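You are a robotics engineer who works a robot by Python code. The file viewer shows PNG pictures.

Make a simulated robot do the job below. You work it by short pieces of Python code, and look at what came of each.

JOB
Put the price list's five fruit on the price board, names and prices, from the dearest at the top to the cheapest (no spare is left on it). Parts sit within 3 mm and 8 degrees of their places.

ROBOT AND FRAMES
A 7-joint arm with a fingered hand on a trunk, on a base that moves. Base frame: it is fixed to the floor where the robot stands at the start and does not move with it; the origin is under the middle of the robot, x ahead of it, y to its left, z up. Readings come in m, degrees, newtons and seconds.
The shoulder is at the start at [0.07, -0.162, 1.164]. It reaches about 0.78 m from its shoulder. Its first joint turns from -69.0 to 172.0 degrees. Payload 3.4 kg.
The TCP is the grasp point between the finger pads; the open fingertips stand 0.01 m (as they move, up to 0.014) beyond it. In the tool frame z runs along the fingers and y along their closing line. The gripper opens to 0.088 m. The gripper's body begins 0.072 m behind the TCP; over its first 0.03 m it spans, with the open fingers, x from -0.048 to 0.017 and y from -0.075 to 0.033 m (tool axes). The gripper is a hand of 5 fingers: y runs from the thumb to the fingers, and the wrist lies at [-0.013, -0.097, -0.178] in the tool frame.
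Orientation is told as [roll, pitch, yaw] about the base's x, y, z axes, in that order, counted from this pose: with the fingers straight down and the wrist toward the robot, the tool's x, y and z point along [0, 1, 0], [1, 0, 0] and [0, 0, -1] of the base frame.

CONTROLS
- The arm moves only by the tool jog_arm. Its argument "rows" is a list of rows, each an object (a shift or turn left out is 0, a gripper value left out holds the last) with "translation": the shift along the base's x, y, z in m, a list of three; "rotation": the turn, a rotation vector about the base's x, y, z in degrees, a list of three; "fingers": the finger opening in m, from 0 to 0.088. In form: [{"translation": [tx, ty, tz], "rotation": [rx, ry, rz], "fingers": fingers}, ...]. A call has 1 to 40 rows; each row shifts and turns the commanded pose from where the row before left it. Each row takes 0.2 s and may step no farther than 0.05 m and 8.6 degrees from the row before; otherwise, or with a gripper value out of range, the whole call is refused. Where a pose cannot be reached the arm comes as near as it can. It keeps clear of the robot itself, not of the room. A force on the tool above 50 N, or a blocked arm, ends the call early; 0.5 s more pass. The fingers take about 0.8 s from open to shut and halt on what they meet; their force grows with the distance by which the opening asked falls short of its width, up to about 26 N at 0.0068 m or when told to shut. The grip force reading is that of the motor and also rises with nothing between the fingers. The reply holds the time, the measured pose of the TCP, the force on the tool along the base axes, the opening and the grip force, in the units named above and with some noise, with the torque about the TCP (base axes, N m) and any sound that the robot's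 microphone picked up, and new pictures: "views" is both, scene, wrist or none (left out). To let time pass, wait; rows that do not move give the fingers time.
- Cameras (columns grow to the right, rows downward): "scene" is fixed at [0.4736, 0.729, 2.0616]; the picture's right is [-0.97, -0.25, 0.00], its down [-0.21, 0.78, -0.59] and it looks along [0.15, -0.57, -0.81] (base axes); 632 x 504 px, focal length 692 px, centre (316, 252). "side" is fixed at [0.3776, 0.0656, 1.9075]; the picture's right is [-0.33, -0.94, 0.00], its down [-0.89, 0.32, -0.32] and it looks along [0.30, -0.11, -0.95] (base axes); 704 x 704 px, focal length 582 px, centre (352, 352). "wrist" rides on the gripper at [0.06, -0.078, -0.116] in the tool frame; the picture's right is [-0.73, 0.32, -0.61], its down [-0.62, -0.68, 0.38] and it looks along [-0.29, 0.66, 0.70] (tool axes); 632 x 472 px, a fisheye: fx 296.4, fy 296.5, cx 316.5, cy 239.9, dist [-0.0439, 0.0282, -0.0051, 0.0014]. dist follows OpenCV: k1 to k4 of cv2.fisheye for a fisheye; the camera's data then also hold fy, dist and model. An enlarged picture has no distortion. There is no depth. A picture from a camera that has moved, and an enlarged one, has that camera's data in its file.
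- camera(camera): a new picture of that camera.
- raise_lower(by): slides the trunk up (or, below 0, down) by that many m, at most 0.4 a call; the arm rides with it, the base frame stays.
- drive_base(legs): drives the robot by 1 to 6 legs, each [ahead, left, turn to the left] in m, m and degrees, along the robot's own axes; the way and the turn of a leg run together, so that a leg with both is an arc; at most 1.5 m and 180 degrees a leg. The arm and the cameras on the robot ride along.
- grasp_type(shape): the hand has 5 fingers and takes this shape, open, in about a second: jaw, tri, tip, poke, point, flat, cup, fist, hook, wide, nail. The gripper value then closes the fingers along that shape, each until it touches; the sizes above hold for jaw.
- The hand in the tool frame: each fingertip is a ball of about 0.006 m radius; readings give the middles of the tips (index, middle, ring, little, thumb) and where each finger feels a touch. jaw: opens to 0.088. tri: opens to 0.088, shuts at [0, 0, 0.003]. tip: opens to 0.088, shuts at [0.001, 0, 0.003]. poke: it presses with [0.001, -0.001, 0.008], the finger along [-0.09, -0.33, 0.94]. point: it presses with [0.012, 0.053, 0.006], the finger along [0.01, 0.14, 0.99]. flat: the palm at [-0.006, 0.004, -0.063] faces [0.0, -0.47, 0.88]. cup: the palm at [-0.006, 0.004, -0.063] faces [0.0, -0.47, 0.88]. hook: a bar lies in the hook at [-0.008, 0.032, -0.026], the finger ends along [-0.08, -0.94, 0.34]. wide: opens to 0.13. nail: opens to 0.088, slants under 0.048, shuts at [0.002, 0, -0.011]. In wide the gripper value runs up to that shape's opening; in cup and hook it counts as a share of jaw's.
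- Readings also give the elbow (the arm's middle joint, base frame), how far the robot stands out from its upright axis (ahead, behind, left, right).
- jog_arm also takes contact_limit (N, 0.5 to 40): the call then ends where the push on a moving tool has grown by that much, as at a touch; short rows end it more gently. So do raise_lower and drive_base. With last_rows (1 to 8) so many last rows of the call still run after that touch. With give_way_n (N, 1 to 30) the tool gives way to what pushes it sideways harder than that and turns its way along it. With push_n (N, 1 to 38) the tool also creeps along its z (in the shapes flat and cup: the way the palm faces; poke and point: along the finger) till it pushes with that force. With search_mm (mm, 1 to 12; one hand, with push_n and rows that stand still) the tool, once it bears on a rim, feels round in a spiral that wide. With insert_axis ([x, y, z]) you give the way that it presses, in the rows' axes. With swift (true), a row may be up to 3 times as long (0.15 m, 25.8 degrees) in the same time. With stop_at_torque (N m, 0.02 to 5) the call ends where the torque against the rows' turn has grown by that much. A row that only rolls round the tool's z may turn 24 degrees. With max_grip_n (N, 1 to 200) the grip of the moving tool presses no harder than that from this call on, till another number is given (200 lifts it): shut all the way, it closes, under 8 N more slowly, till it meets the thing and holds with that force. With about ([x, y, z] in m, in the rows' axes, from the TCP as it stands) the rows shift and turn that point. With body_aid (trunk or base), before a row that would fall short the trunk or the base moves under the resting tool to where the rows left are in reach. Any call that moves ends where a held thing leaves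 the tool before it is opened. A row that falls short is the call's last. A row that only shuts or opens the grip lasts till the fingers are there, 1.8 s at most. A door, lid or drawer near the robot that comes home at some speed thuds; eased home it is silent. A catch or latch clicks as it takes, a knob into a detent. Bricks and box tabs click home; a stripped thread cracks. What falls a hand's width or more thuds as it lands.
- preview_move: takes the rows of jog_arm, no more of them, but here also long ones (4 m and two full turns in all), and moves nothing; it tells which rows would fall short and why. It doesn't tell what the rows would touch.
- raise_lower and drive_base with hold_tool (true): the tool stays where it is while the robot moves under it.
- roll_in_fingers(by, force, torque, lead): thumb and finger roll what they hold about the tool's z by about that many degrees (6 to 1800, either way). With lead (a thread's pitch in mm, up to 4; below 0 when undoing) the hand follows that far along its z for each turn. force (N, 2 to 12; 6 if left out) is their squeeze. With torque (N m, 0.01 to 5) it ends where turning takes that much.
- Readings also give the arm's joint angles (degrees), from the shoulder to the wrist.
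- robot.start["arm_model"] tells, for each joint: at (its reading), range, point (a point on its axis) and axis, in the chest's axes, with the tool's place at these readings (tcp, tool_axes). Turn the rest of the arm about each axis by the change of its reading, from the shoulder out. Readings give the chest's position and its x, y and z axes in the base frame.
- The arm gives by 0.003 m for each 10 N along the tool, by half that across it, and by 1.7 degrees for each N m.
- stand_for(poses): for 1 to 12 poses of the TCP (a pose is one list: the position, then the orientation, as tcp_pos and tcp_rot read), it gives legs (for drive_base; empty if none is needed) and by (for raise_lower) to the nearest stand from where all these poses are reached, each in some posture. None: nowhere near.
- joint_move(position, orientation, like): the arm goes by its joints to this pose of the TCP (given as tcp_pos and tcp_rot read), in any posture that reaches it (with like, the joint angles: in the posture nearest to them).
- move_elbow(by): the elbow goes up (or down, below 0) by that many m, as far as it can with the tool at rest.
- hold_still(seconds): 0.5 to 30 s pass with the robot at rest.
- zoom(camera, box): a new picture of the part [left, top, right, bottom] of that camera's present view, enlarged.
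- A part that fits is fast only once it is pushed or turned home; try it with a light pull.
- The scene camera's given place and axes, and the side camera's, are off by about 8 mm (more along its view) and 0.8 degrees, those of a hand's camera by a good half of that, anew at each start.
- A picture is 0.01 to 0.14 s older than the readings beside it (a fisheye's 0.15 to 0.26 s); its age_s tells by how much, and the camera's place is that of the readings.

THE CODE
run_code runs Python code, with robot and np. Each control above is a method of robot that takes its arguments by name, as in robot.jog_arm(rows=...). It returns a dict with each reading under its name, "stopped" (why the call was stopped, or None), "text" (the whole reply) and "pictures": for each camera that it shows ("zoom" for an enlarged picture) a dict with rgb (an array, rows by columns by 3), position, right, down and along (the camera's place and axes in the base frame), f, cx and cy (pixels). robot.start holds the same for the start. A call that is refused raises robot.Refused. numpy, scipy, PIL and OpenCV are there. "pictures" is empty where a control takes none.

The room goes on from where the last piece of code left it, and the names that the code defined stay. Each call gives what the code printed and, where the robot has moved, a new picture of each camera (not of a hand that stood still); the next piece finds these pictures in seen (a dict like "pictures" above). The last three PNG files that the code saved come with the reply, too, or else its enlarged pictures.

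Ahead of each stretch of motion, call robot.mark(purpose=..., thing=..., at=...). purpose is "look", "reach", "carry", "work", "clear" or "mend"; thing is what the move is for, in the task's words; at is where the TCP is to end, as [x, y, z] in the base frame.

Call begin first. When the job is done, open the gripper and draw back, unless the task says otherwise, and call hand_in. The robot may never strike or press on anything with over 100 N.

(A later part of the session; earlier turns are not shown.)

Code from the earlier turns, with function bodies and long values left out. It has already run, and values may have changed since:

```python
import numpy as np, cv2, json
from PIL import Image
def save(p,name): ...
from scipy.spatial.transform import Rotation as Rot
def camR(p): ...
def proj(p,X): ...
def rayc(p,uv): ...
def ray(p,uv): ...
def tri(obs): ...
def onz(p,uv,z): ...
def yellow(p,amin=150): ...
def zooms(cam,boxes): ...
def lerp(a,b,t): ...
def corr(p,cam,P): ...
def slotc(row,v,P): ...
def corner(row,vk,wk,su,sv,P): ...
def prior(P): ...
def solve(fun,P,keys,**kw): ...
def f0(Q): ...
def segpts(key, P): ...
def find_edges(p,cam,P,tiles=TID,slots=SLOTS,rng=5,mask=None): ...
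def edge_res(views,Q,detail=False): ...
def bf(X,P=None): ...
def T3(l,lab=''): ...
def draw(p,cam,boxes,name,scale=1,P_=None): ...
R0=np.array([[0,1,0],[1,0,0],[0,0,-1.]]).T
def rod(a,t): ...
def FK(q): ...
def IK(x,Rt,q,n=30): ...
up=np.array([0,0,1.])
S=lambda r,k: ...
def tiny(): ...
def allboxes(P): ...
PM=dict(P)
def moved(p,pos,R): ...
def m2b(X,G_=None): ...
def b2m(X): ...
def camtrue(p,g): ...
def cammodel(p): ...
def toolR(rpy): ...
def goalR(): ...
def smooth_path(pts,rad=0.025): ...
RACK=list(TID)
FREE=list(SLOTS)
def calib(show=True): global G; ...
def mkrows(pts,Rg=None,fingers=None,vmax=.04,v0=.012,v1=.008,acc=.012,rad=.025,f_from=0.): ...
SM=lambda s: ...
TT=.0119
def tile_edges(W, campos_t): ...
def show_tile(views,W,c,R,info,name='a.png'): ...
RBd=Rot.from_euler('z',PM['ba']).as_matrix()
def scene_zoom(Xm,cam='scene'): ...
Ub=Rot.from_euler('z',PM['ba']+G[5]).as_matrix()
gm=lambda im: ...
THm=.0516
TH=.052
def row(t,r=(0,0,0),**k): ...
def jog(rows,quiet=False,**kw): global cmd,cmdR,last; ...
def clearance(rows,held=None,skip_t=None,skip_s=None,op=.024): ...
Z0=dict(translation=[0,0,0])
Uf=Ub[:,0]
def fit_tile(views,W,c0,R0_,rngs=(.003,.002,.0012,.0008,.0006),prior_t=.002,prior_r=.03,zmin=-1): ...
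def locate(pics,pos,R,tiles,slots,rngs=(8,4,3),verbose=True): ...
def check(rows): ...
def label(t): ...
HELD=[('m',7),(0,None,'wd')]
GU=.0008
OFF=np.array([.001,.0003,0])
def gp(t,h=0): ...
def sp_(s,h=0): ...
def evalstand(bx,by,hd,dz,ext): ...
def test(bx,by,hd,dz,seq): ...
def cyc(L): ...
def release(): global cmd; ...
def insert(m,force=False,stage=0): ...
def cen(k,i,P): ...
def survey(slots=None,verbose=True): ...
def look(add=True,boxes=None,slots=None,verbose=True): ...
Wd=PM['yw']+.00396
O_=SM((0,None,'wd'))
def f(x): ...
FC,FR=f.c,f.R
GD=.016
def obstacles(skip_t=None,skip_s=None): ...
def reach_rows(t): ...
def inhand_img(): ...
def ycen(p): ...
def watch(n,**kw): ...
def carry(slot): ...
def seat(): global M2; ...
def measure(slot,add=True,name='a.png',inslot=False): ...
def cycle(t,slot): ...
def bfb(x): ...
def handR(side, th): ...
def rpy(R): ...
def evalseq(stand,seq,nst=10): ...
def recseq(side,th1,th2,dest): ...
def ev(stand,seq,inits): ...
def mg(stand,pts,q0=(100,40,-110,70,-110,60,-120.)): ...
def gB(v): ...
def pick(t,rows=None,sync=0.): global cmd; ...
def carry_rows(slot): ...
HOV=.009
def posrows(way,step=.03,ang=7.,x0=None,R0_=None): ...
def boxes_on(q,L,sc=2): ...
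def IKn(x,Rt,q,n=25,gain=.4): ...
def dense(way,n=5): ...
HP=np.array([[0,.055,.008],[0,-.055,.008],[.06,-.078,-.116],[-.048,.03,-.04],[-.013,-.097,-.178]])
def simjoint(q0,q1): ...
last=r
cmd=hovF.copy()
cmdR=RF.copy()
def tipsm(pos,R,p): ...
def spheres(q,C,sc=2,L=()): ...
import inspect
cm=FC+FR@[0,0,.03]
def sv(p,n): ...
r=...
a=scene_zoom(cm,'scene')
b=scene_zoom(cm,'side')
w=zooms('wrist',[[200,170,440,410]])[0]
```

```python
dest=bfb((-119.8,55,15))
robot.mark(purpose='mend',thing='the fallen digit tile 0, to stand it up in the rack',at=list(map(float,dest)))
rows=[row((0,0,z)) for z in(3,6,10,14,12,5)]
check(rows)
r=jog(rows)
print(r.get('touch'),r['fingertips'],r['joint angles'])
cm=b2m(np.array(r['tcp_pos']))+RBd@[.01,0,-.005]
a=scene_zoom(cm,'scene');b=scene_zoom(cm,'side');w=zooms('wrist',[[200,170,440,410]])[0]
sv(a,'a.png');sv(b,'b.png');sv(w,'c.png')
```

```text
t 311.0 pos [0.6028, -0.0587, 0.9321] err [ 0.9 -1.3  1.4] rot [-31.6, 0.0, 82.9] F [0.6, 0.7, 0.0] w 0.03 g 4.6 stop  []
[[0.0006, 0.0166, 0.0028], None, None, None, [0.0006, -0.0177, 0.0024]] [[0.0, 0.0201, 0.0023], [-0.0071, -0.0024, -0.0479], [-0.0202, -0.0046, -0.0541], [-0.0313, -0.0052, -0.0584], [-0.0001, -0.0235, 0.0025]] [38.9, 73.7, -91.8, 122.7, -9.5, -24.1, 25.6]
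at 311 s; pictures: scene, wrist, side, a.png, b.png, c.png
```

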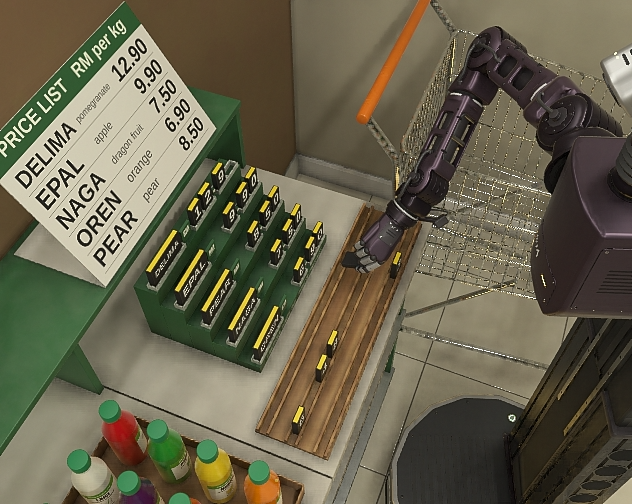

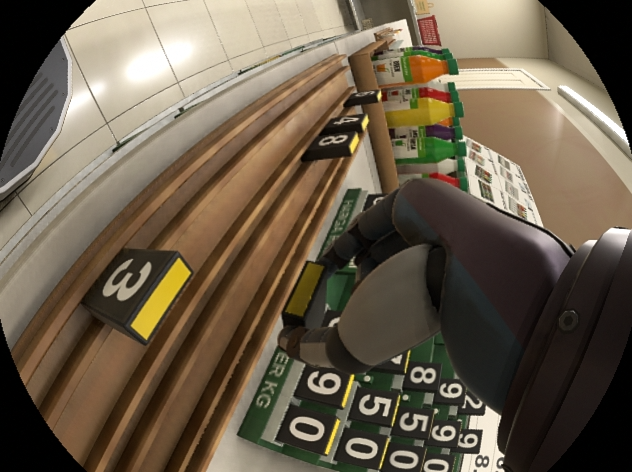

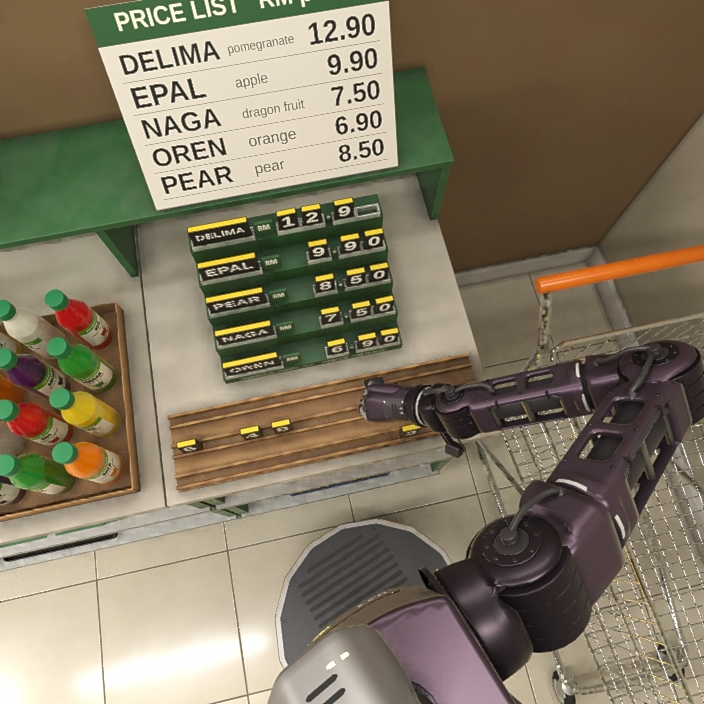

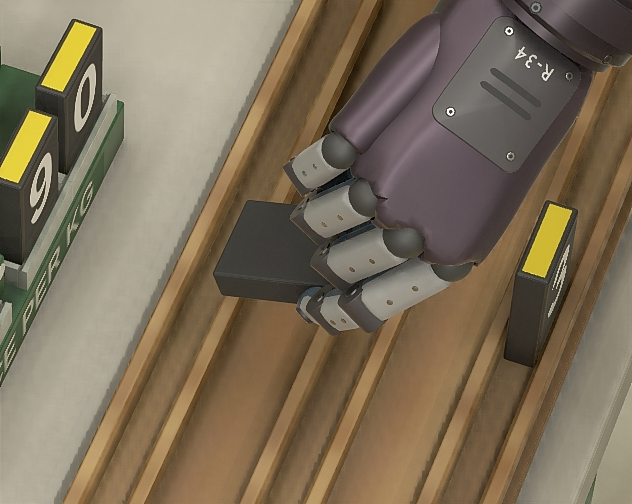

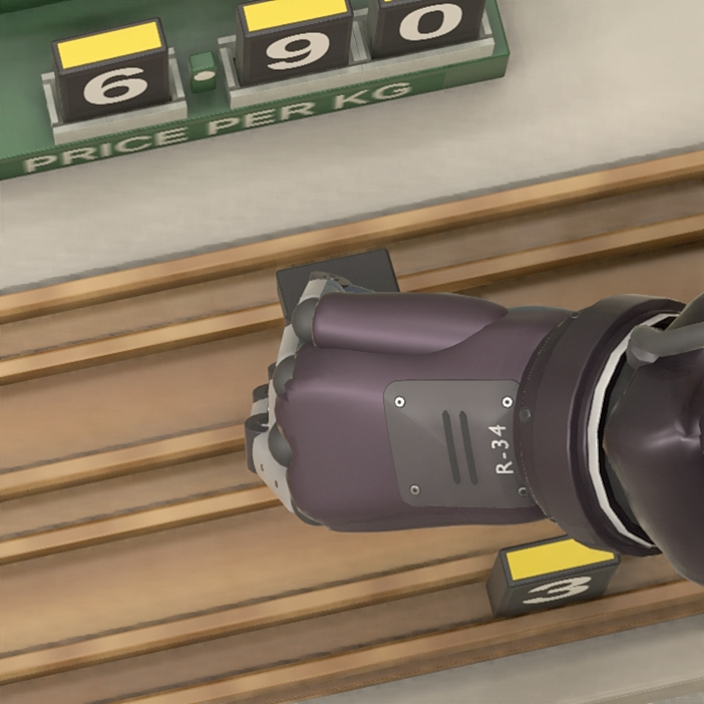

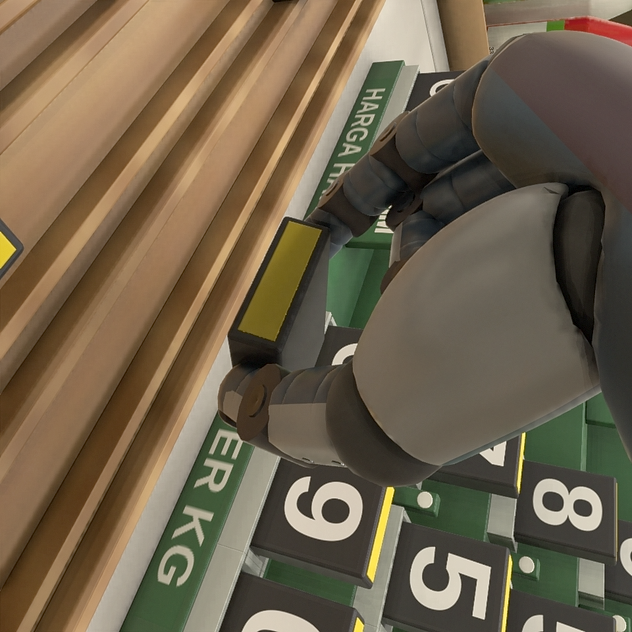

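```python
RU=handR(1,-41.6)
rows=posrows([(dest+up*.03,RU)],step=.02,ang=4.5)
# ease in / out
def ease(rows):
    T=sum(np.array(w['translation']) for w in rows);Rv=sum(np.array(w['rotation']) for w in rows);n=len(rows)+3
    s=np.minimum(1,np.minimum(np.arange(1,n+1),np.arange(n,0,-1))/3.);s/=s.sum()
    return [dict(translation=list(map(float,T*k)),rotation=list(map(float,Rv*k))) for k in s]
rows=ease(rows)
print(len(rows));check(rows)
x=cmd.copy();R=cmdR.copy()
for i,w in enumerate(rows+[row((0,0,-30))]):
    x=x+w['translation'];R=Rot.from_rotvec(w['rotation'],degrees=True).as_matrix()@R
    Xs=np.array([bf(b2m(x+R@h),PM) for h in HP]);env=np.where(Xs[:,0]>-.012,.042+.75*np.clip(Xs[:,0]+.02,0,.19),-.014)
    if i%3==0 or i==len(rows): print(i,np.round(bf(b2m(x),PM)*1000),round((Xs[:,2]-env).min(),3),np.round(Xs[(Xs[:,2]-env).argmin()]*1000))
print(np.round(np.array(HP),3))
```

```text
20
0 [-119.  -46.   47.] 0.054 [-115.    9.   40.]
3 [-119.  -31.   46.] 0.053 [-116.   24.   39.]
6 [-119.  -13.   46.] 0.052 [-118.   41.   38.]
9 [-119.    4.   46.] 0.052 [-120.   58.   38.]
12 [-119.   21.   45.] 0.052 [-122.   75.   38.]
15 [-120.   38.   45.] 0.052 [-124.   92.   38.]
18 [-120.   53.   45.] 0.053 [-125.  108.   39.]
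20 [-120.   55.   15.] 0.023 [-125.  109.    9.]
[[ 0.     0.055  0.008]
 [ 0.    -0.055  0.008]
 [ 0.06  -0.078 -0.116]
 [-0.048  0.03  -0.04 ]
 [-0.013 -0.097 -0.178]]
at 311 s; pictures: scene, wrist, side
```

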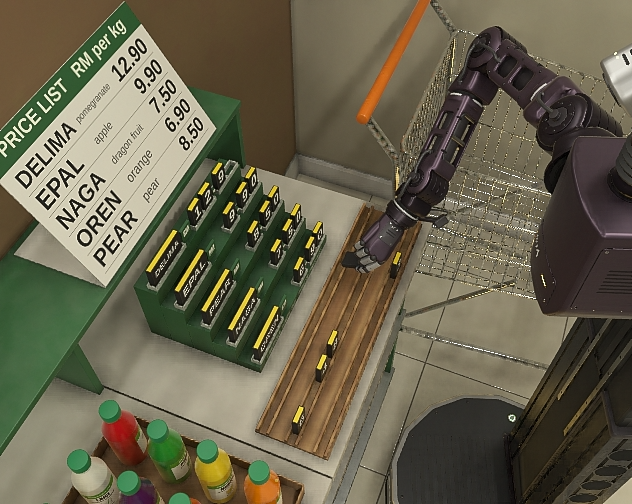

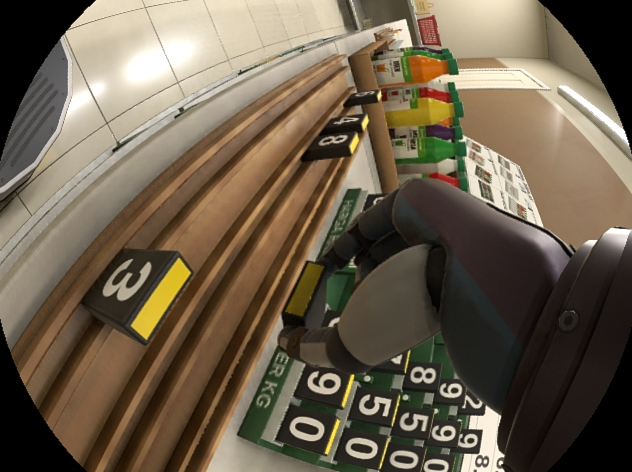

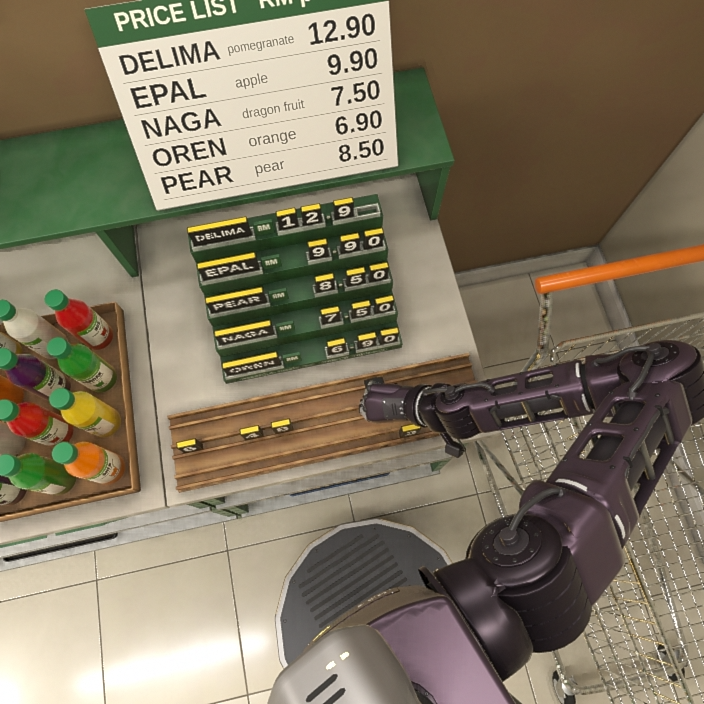

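```python
r=jog(rows+[Z0]*2)
print(r.get('touch'),r['fingertips'],r['joint angles'],r['elbow'])
cm=b2m(np.array(r['tcp_pos']))+RBd@[0,0,-.02]
a=scene_zoom(cm,'scene');b=scene_zoom(cm,'side');w=zooms('wrist',[[170,170,410,410]])[0]
sv(a,'a.png');sv(b,'b.png');sv(w,'c.png')
```

```text
t 315.5 pos [0.614, 0.0448, 0.9271] err [ 0.4 -0.9 -1.5] rot [41.4, 0.1, 83.2] F [0.05, 0.07, -0.17] w 0.0303 g 5.1 stop  []
[[0.0, 0.0165, 0.0031], None, None, None, [-0.0002, -0.0182, 0.0025]] [[0.0, 0.0201, 0.0023], [-0.0071, -0.0024, -0.0479], [-0.0202, -0.0046, -0.0541], [-0.0313, -0.0052, -0.0584], [0.0005, -0.0219, 0.0016]] [63.4, 39.0, -104.0, 66.7, 144.2, -61.5, -59.5] [0.5622, -0.1944, 1.214]
at 316 s; pictures: scene, wrist, side, a.png, b.png, c.png
```

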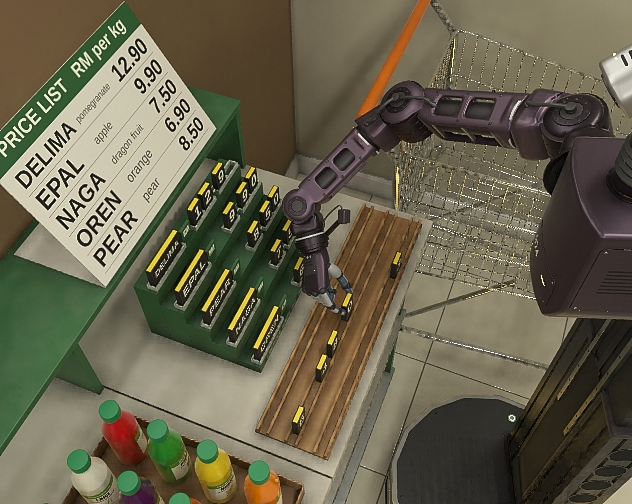

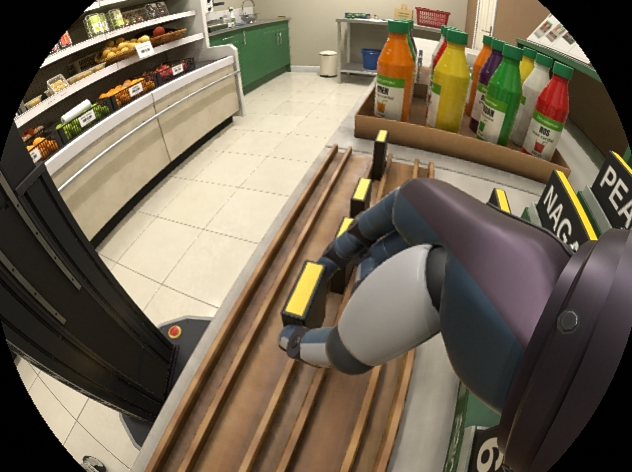

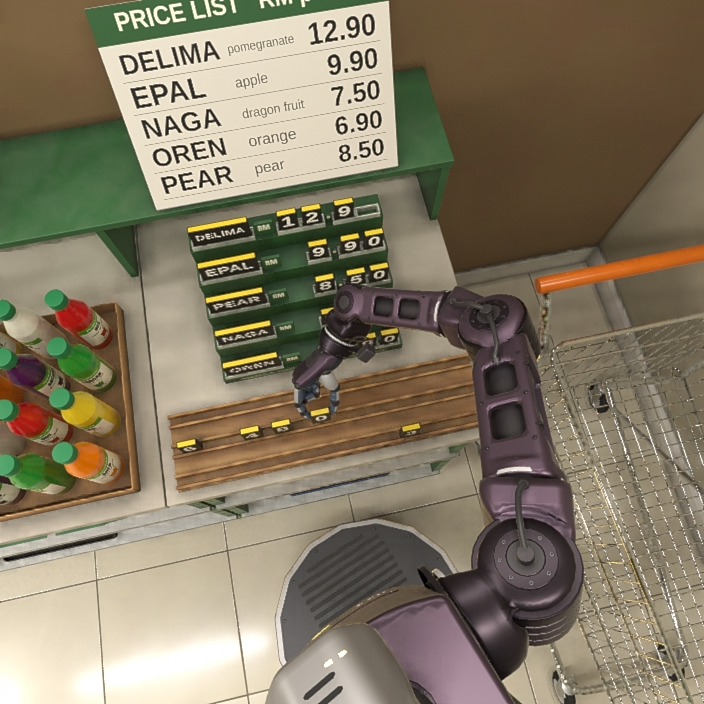

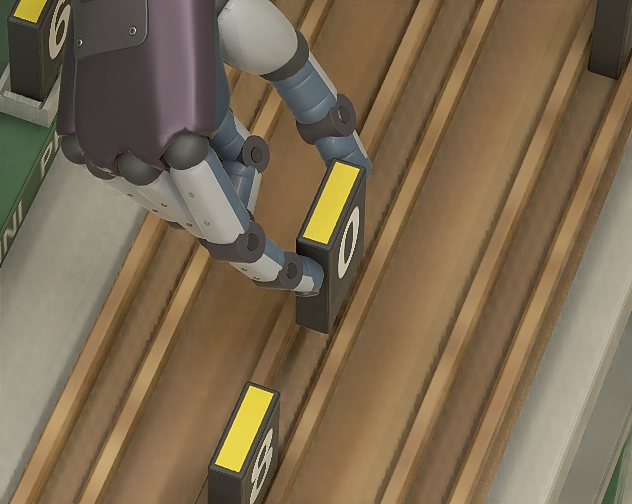

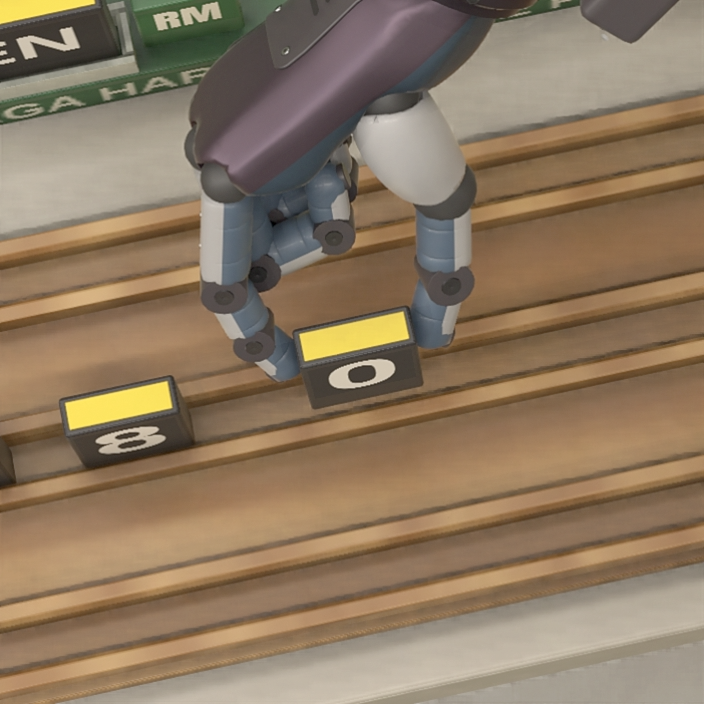

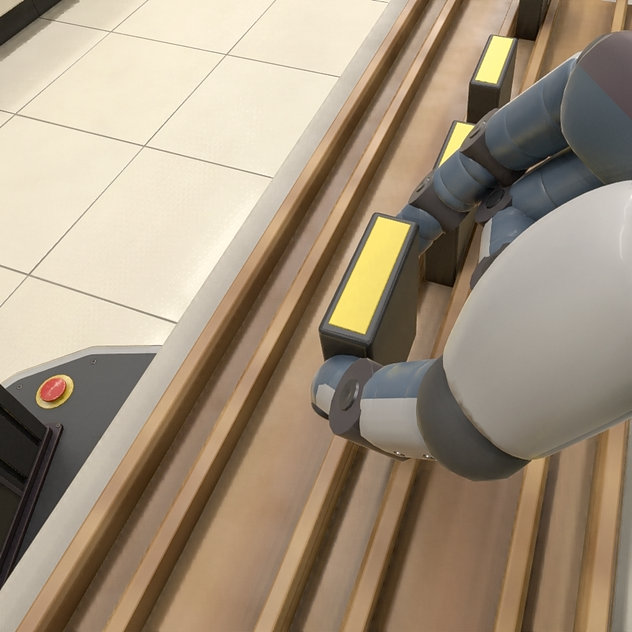

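```python
src=inspect.getsource(fit_tile).replace('def fit_tile','def fit_tile_w')
src=src.replace("np.clip(4*(im[...,1]-im[...,0]+3),0,80)+np.clip(im[...,1]-45,0,120)","np.clip(im[...,0]-45,0,120)")
src=src.replace("ok=(ins.max(1)<85)&(ins[:,1]<ins[:,0]+5)&(out[:,1]>out[:,2]+3)&(out[:,1]>out[:,0]-8)&((out[:,0]+out[:,1])/2-out[:,2]<60)","ok=(ins.max(1)<75)&(ins[:,0]-ins[:,2]<18)&(out[:,0]>out[:,2]+22)&(out[:,1]<out[:,0]-10)")
exec(src)
def meas_w(c0,name='a.png',zmin=-1):
    top=c0+up*.03
    views=[scene_zoom(top,'scene'),scene_zoom(top,'side')]
    c,Rt_,info=fit_tile_w(views,Wd,c0,RBd.copy(),prior_r=.1,prior_t=.004,zmin=zmin)
    show_tile(views,Wd,c,Rt_,info,name)
    print('foot bf',np.round(bf(c,PM)*1000,1),'top',np.round(bf(c+Rt_@[0,0,THm],PM)*1000,1),'tilt',np.round(np.degrees(Rot.from_matrix(RBd.T@Rt_).as_rotvec()),1),info['n'],round(info['med'],2),'sd',np.round(info['sd']*1000,2))
    return c,Rt_
c0=b2m(np.array(last['tcp_pos']))+RBd@[-.002,-.001,-.0405]
cT,RT=meas_w(c0)
print('tcp bf',np.round(bf(b2m(np.array(last['tcp_pos'])),PM)*1000,1))
for k in (0,2,3): print(k,np.round(bf(cen('m',k,PM),PM)*1000,1))
# same fit on the standing spare 8, as a reference
_=meas_w(cen('m',3,PM)-up*THm,'b.png',zmin=O_[2]-.012)
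```

```text
foot bf [-122.2   53.1    4. ] top [-121.3   53.3   55.6] tilt [-0.3  1.   0.3] [99, 100] 0.04 sd [0.14 0.19 0.19 3.97 3.1  4.43]
tcp bf [-119.3   54.2   43.2]
0 [-119.8  286.7   26.7]
2 [-119.8  177.8   26.7]
3 [-119.8  123.3   26.7]
foot bf [-119.8  123.3  -25. ] top [-119.8  123.3   26.6] tilt [-0.  -0.   0.1] [79, 76] 0.03 sd [0.49 0.47 0.2  9.29 9.73 5.53]
at 316 s; pictures: a.png, b.png
```

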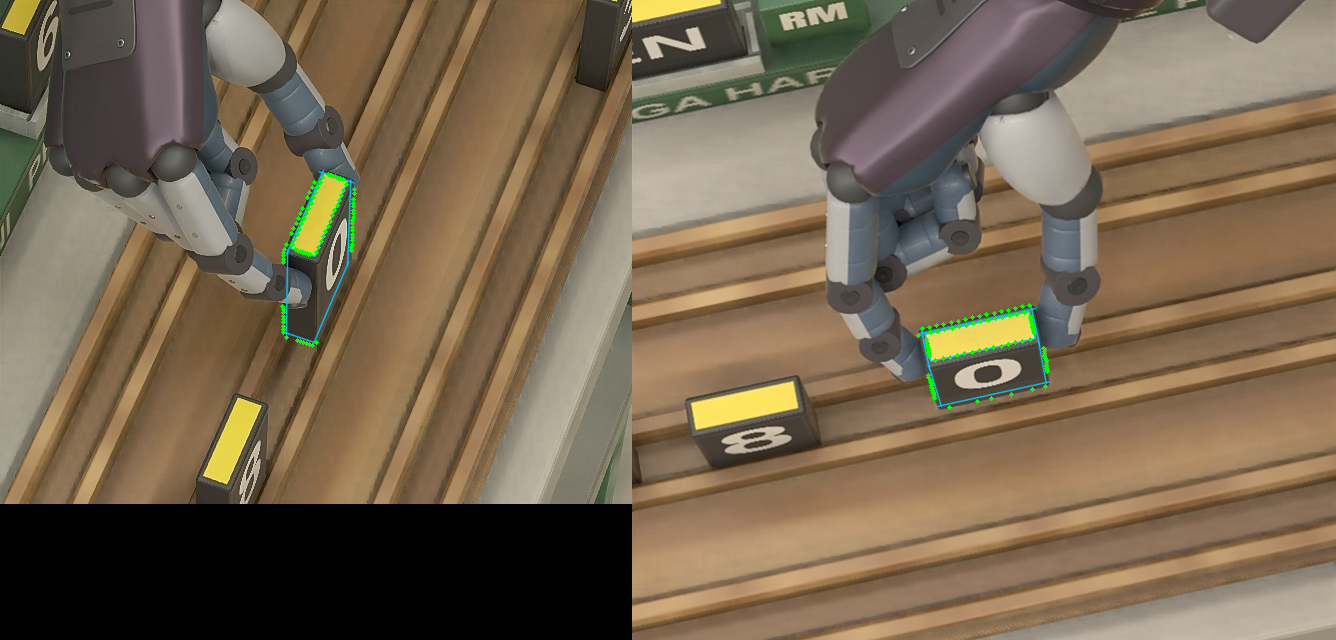

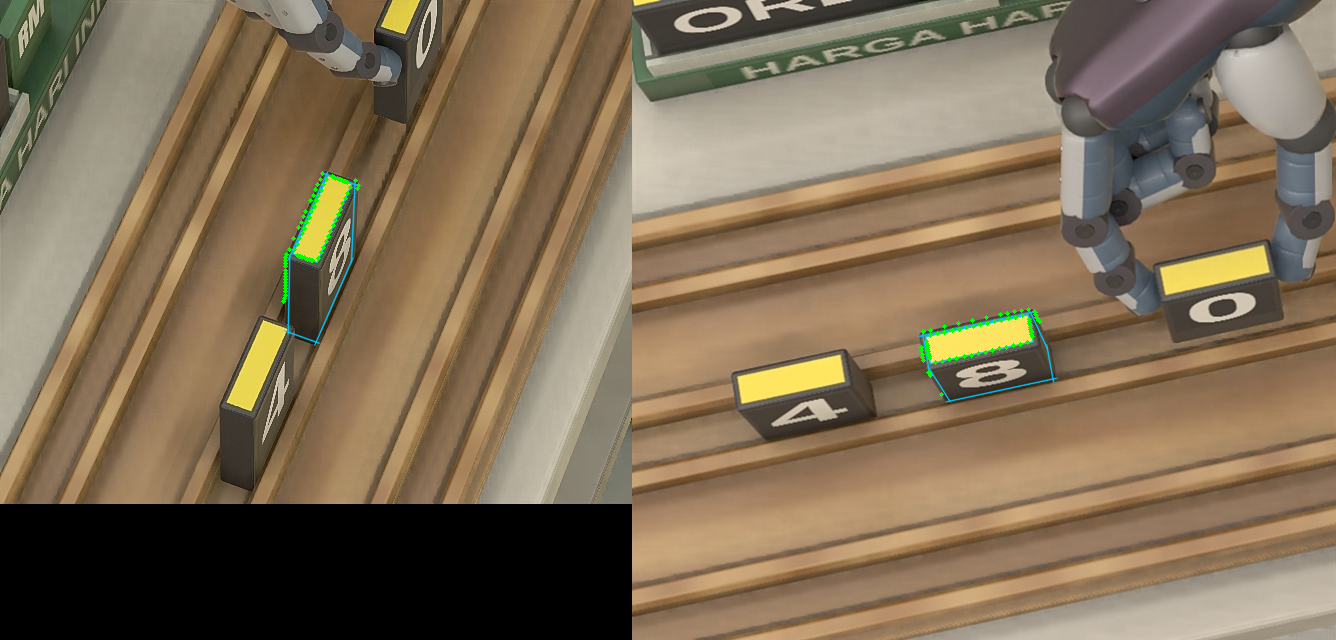

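```python
rows=[row(np.array((1.7,0,-15.))*k,np.array((0,-1.,0))*k) for k in(.25,.35,.25,.15)]+[Z0]*2
check(rows)
r=jog(rows,contact_limit=3)
cT,RT=meas_w(cT+RBd@[.0024,0,-.015])
```

```text
t 317.1 pos [0.6175, 0.0452, 0.9133] err [ 2.2 -0.3 -0.3] rot [41.0, -0.1, 83.1] F [0.1, -0.05, -0.43] w 0.0303 g 5.4 stop  []
foot bf [-119.    54.1  -10.7] top [-118.6   53.9   40.9] tilt [0.1 0.5 0.2] [107, 86] 0.03 sd [0.1  0.3  0.21 5.64 2.26 4.27]
at 317 s; pictures: scene, wrist, side, a.png
```

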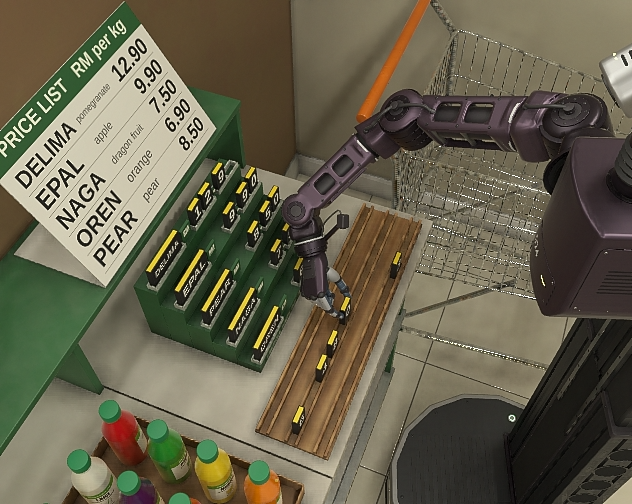

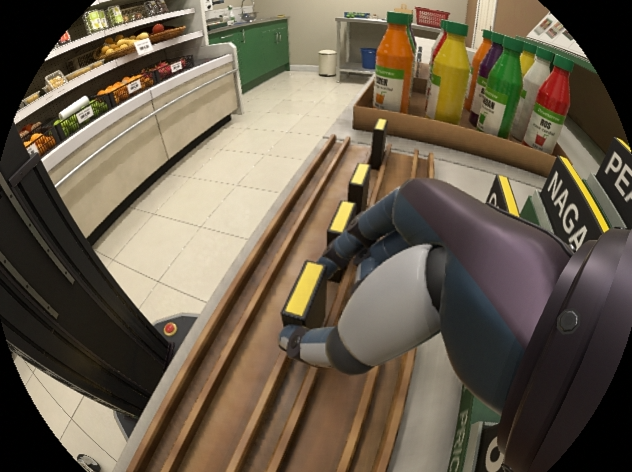

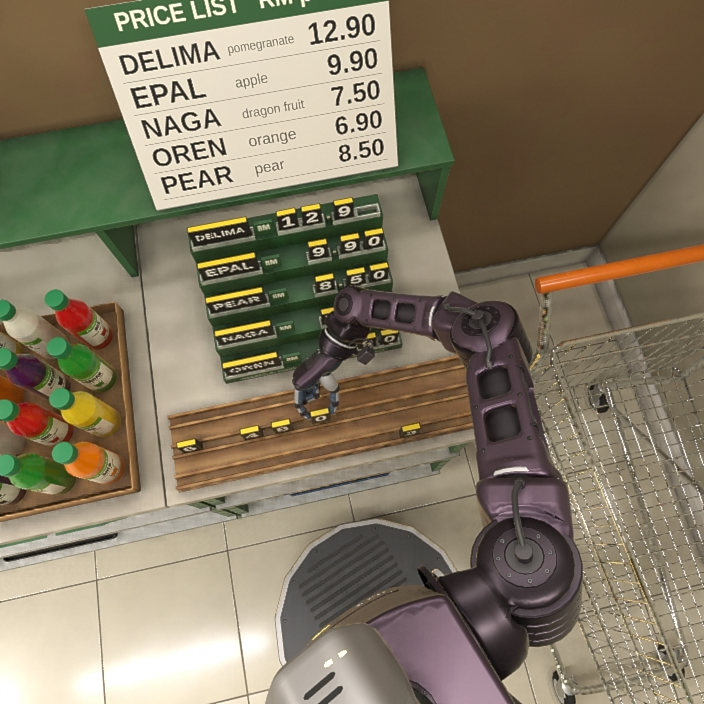

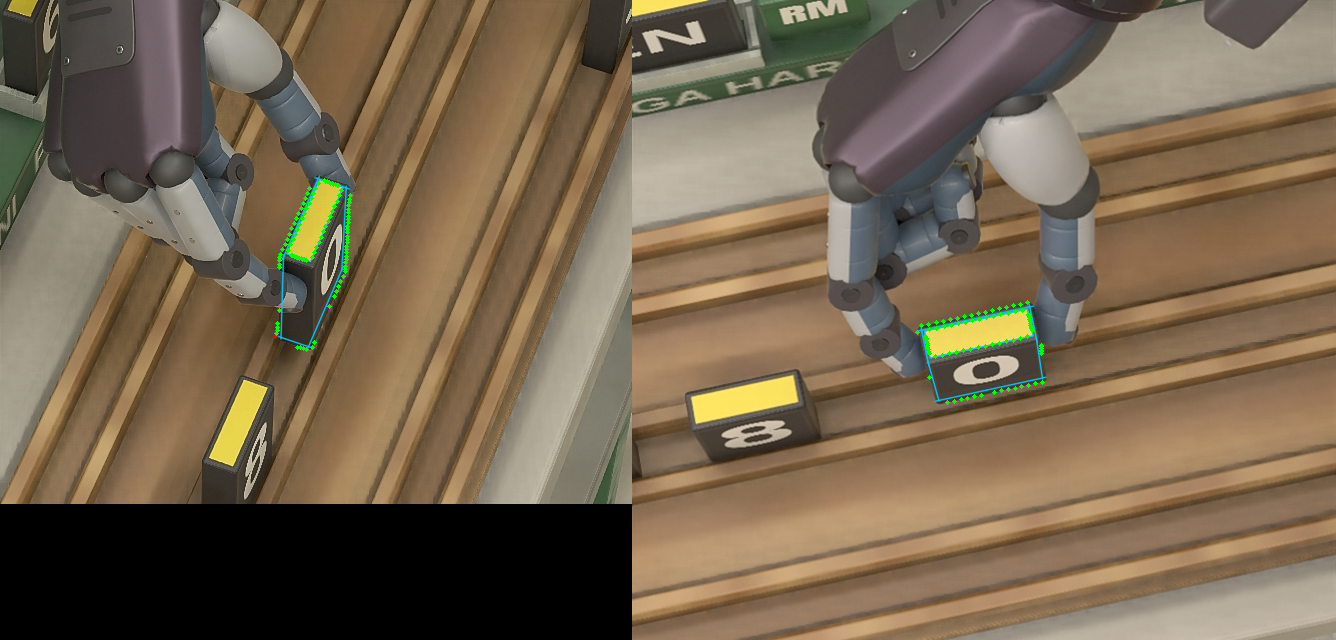

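```python
rows=[row((-.4,0,-2)),row((0,0,-2)),row((0,0,-2.5)),row((0,0,-3.5)),row((0,0,-2.7)),row((0,0,-1.3)),Z0,Z0]
r=jog(rows,contact_limit=3)
print(r.get('touch'))
c0=cT+RBd@[0,0,r['tcp_pos'][2]-.9133]
cT,RT=meas_w(c0,zmin=O_[2]-.012)
```

```text
t 318.9 pos [0.6154, 0.0442, 0.8994] err [ 0.5 -1.3 -0.2] rot [40.5, 0.1, 83.1] F [-0.52, 0.19, 0.23] w 0.0287 g 4.5 stop  []
[[0.0004, 0.0162, 0.0045], None, None, None, [-0.0003, -0.018, 0.0022]]
foot bf [-119.6   53.6  -24.9] top [-119.9   54.    26.7] tilt [-0.4 -0.3  1.4] [80, 63] 0.03 sd [ 0.38  0.6   0.22 11.43  7.76  5.58]
at 319 s; pictures: scene, wrist, side, a.png
```

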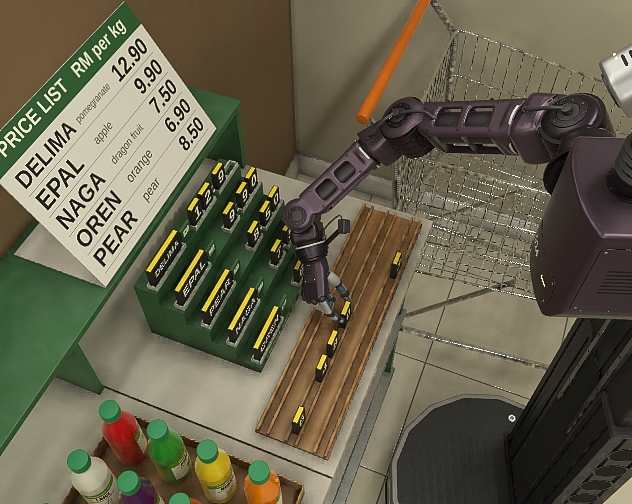

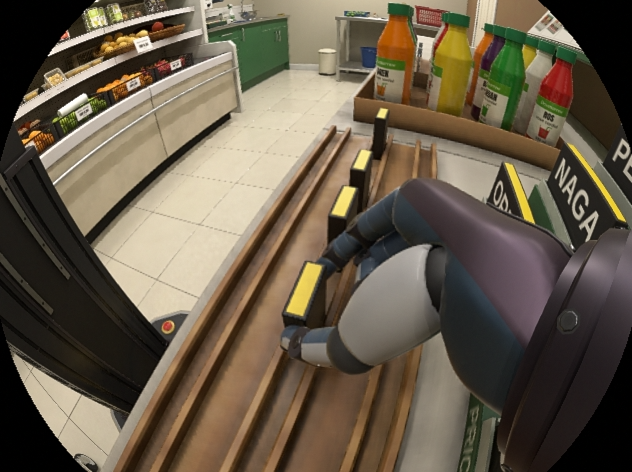

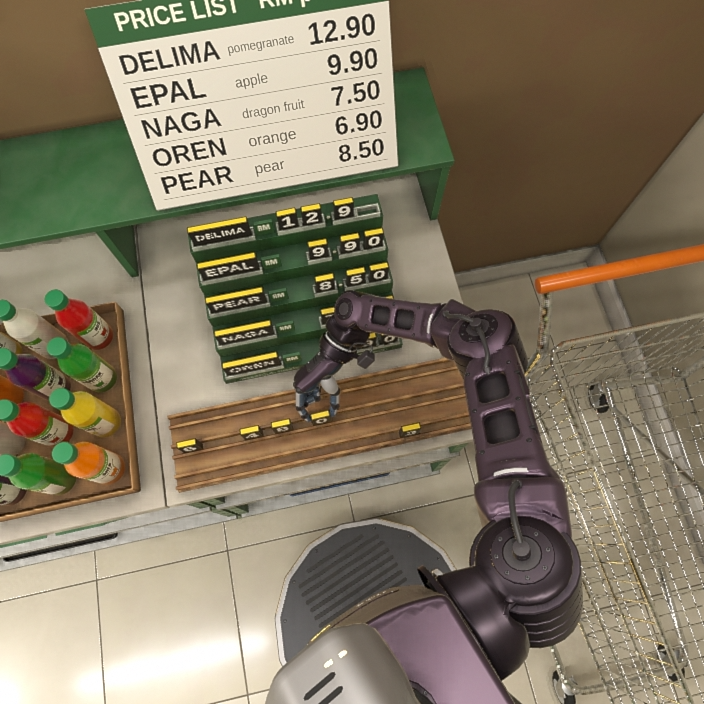

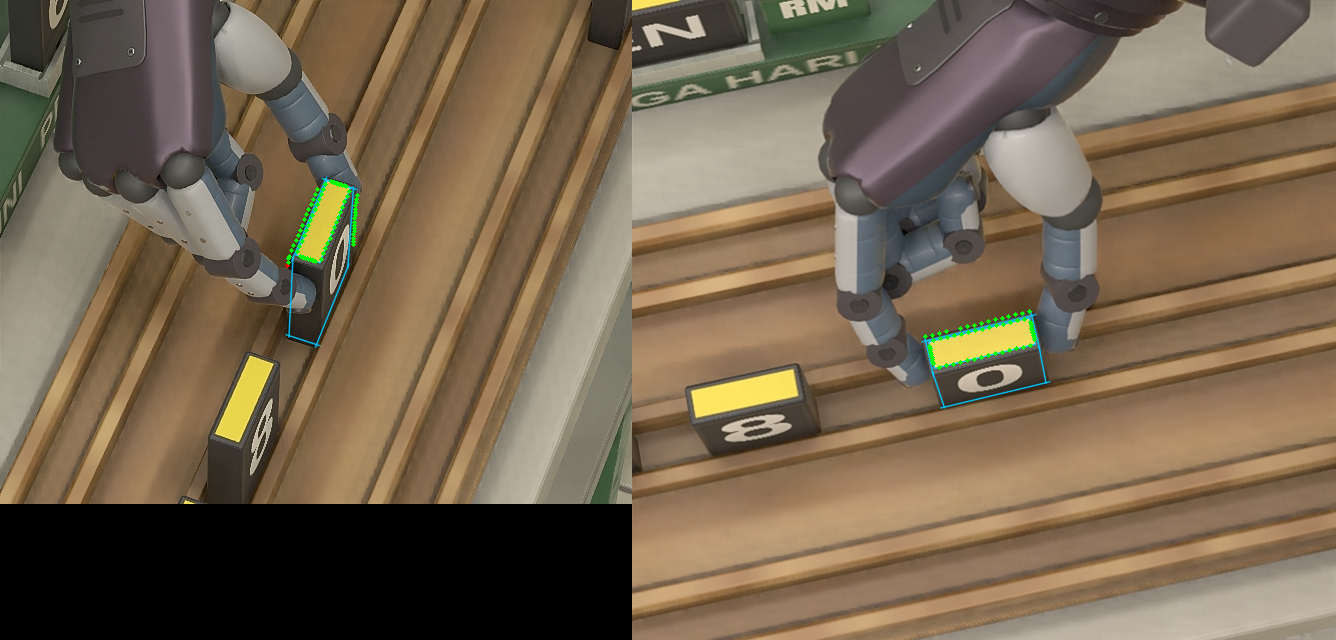

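```python
top=cT+RT@[0,0,THm]
PM['f5x'],PM['f5y']=top[:2];PM['f5a']=PM['ba']+np.radians(1.0);PM.pop('f5z',None)
t=('f',5);slot=(4,'v4','wd')
g=gp(t)+Uf*GU
hov=m2b(SM(slot))+up*(HOV+TH-GD)+Ub@OFF
way=[(cmd+up*.03,cmdR),(g+up*.06,goalR()),(g,goalR()),(g+up*.075,goalR()),(hov+up*.03-Uf*.035,goalR()),(hov,goalR()),(hov-up*.021,goalR())]
rr=posrows(way,step=.05,ang=8.)
print(len(rr));print(robot.preview_move(rows=rr)['text'])
print(FREE,RACK,HELD,OFF,label(t))
print(np.degrees(Rot.from_matrix(goalR()@cmdR.T).as_rotvec()))
print([ (j['range']) for j in robot.start['arm_model']['joints']] if 'joints' in robot.start['arm_model'] else robot.start['arm_model'])
```

```text
27
every row is in reach
fingertips at the last pose, as now bent (base frame): [[0.927, -0.149, 1.048], [0.904, -0.153, 1.1], [0.9, -0.167, 1.106], [0.898, -0.176, 1.11], [0.885, -0.143, 1.05]]
[(4, 'v4', 'wd')] [('m', 0), ('m', 2), ('m', 3), ('f', 7)] [] [0.001  0.0003 0.    ] digit tile 0
[-35.43042695 -27.6217389  -85.89473033]
{'at': [126.04, 43.58, -98.77, 98.84, -92.18, 80.82, -124.53], 'range': [[-66.0, 170.0], [-23.0, 147.0], [-147.0, 147.0], [2.0, 144.0], [-164.0, 164.0], [-81.0, 81.0], [-172.0, 172.0]], 'point': [[0.0691, -0.0932, 0.0002], [0.0691, -0.1597, 0.0003], [0.1234, -0.2236, 0.04], [0.2682, -0.3521, 0.1404], [0.3329, -0.3004, 0.171], [0.4293, -0.1559, 0.2079], [0.4624, -0.156, 0.164]], 'axis': [[0.0, -1.0, 0.0016], [0.589, -0.0013, -0.8082], [0.5855, -0.6886, 0.4278], [-0.4971, 0.1119, 0.8604], [0.5429, 0.8137, 0.2078], [-0.6575, 0.5657, -0.4976], [0.6024, -0.0019, -0.7982]], 'slides': [False, False, False, False, False, False, False], 'tcp': [0.5263, -0.1437, 0.0301], 'tool_axes': [[0.0002, 1.0, -0.0023], [1.0, -0.0002, 0.0007], [0.0007, -0.0023, -1.0]]}
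at 319 s; pictures: scene, wrist, side
```

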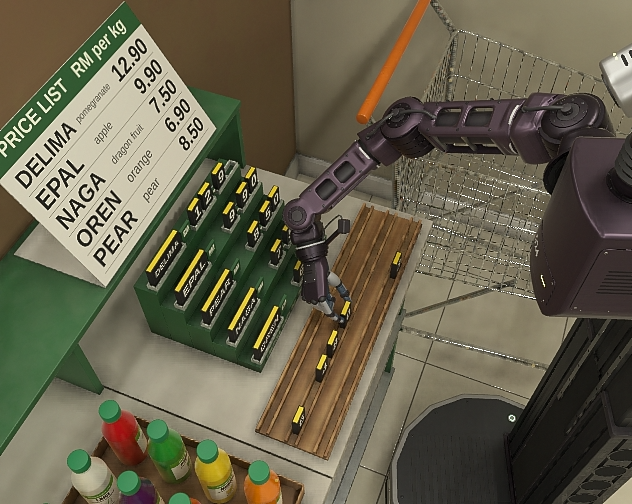

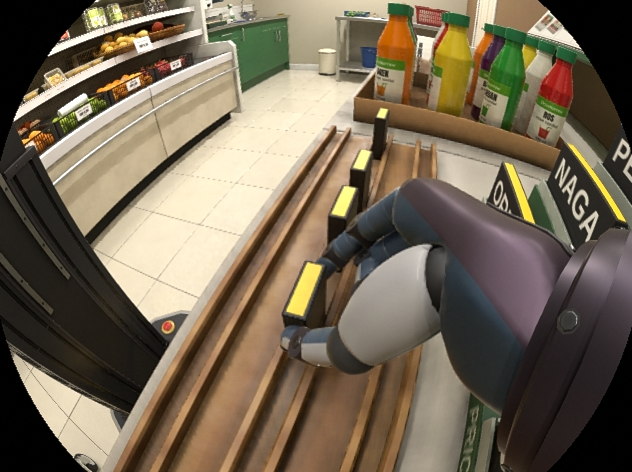

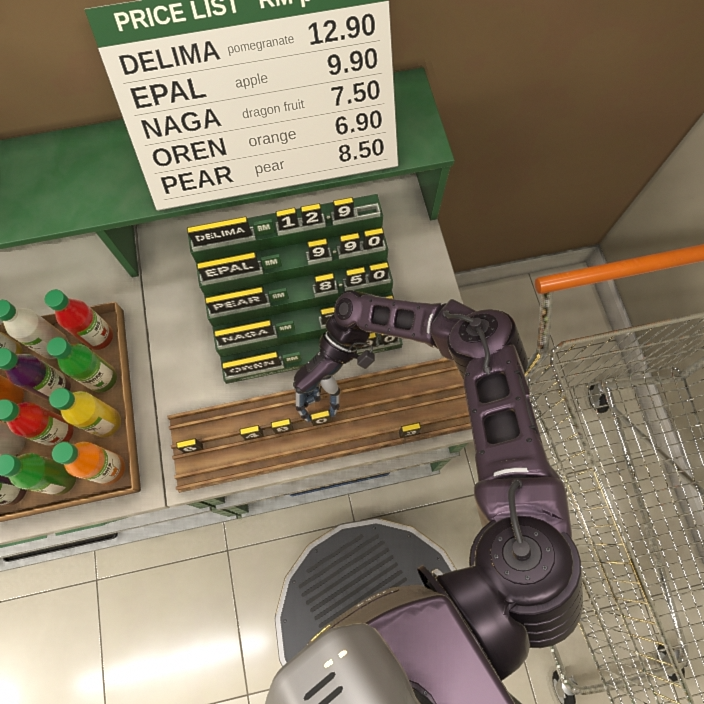

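```python
robot.mark(purpose='mend',thing='the digit tile 0, to grip it anew front and back',at=list(map(float,g+up*.06)))
r=jog([dict(fingers=.048)])
print(r.get('touch'),r['gripper_width'])
rows=[row((0,0,z)) for z in(4,9,13)]
x1=cmd+up*.026
rows+=ease(posrows([(g+up*.062,goalR())],step=.03,ang=7.2,x0=x1))
check(rows);print(len(rows))
r=jog(rows)
print(r['joint angles'],r['elbow'])
assert not r['stopped']
last=robot.grasp_type(shape='tri');print(last['text'])
cT,RT=meas_w(cT,zmin=O_[2]-.012)
```

```text
t 320.5 pos [0.6154, 0.0443, 0.8994] err [ 0.5 -1.2 -0.2] rot [40.5, 0.1, 83.2] F [-0.03, 0.12, 0.16] w 0.0492 g 0.1 stop  []
None 0.0492
20
t 325.4 pos [0.6164, 0.0438, 0.9575] err [ 2.2 -0.8  1.1] rot [0.2, 0.2, -6.9] F [-0.1, 0.5, -0.9] w 0.0492 g 0.0 stop  []
[88.2, 28.4, -137.0, 125.6, 27.4, -80.4, 140.1] [0.6076, -0.1399, 1.3018]
t: 326.3
tcp_pos: [0.616, 0.0441, 0.9571]
tcp_rot: [0.1, 0.3, -6.9]
ft_force: [0.5, -0.3, 0.2]
torque: [0.0, -0.01, -0.02]
gripper_width: 0.0773
grip_force: 0.0
shape: tri
fingertips: [[0.0072, 0.0495, 0.002], [-0.008, 0.0438, 0.0037], [-0.0205, -0.0055, -0.0474], [-0.0304, -0.0071, -0.0522], [-0.0003, -0.0496, 0.0015]]
joint angles: [88.1, 28.4, -136.9, 125.5, 27.5, -80.3, 140.0]
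elbow: [0.6076, -0.1399, 1.3018]
trunk travel left (down, up): [-0.82, 0.12]
robot x, y, heading: [0.1997, 0.0695, 12.4]
stands out: [0.461, 0.261, 0.261, 0.366]
chest position: [0.2004, 0.0681, 1.3317]
chest axes: [[0.9771, 0.2129, -0.0008], [-0.2129, 0.9771, 0.0014], [0.001, -0.0012, 1.0]]
foot bf [-119.5   53.6  -25.4] top [-119.8   53.9   26.2] tilt [-0.4 -0.3  1.4] [91, 0] 0.03 sd [ 0.55  2.34  3.3  12.32  7.12  5.74]
at 327 s; pictures: scene, wrist, side, a.png
```

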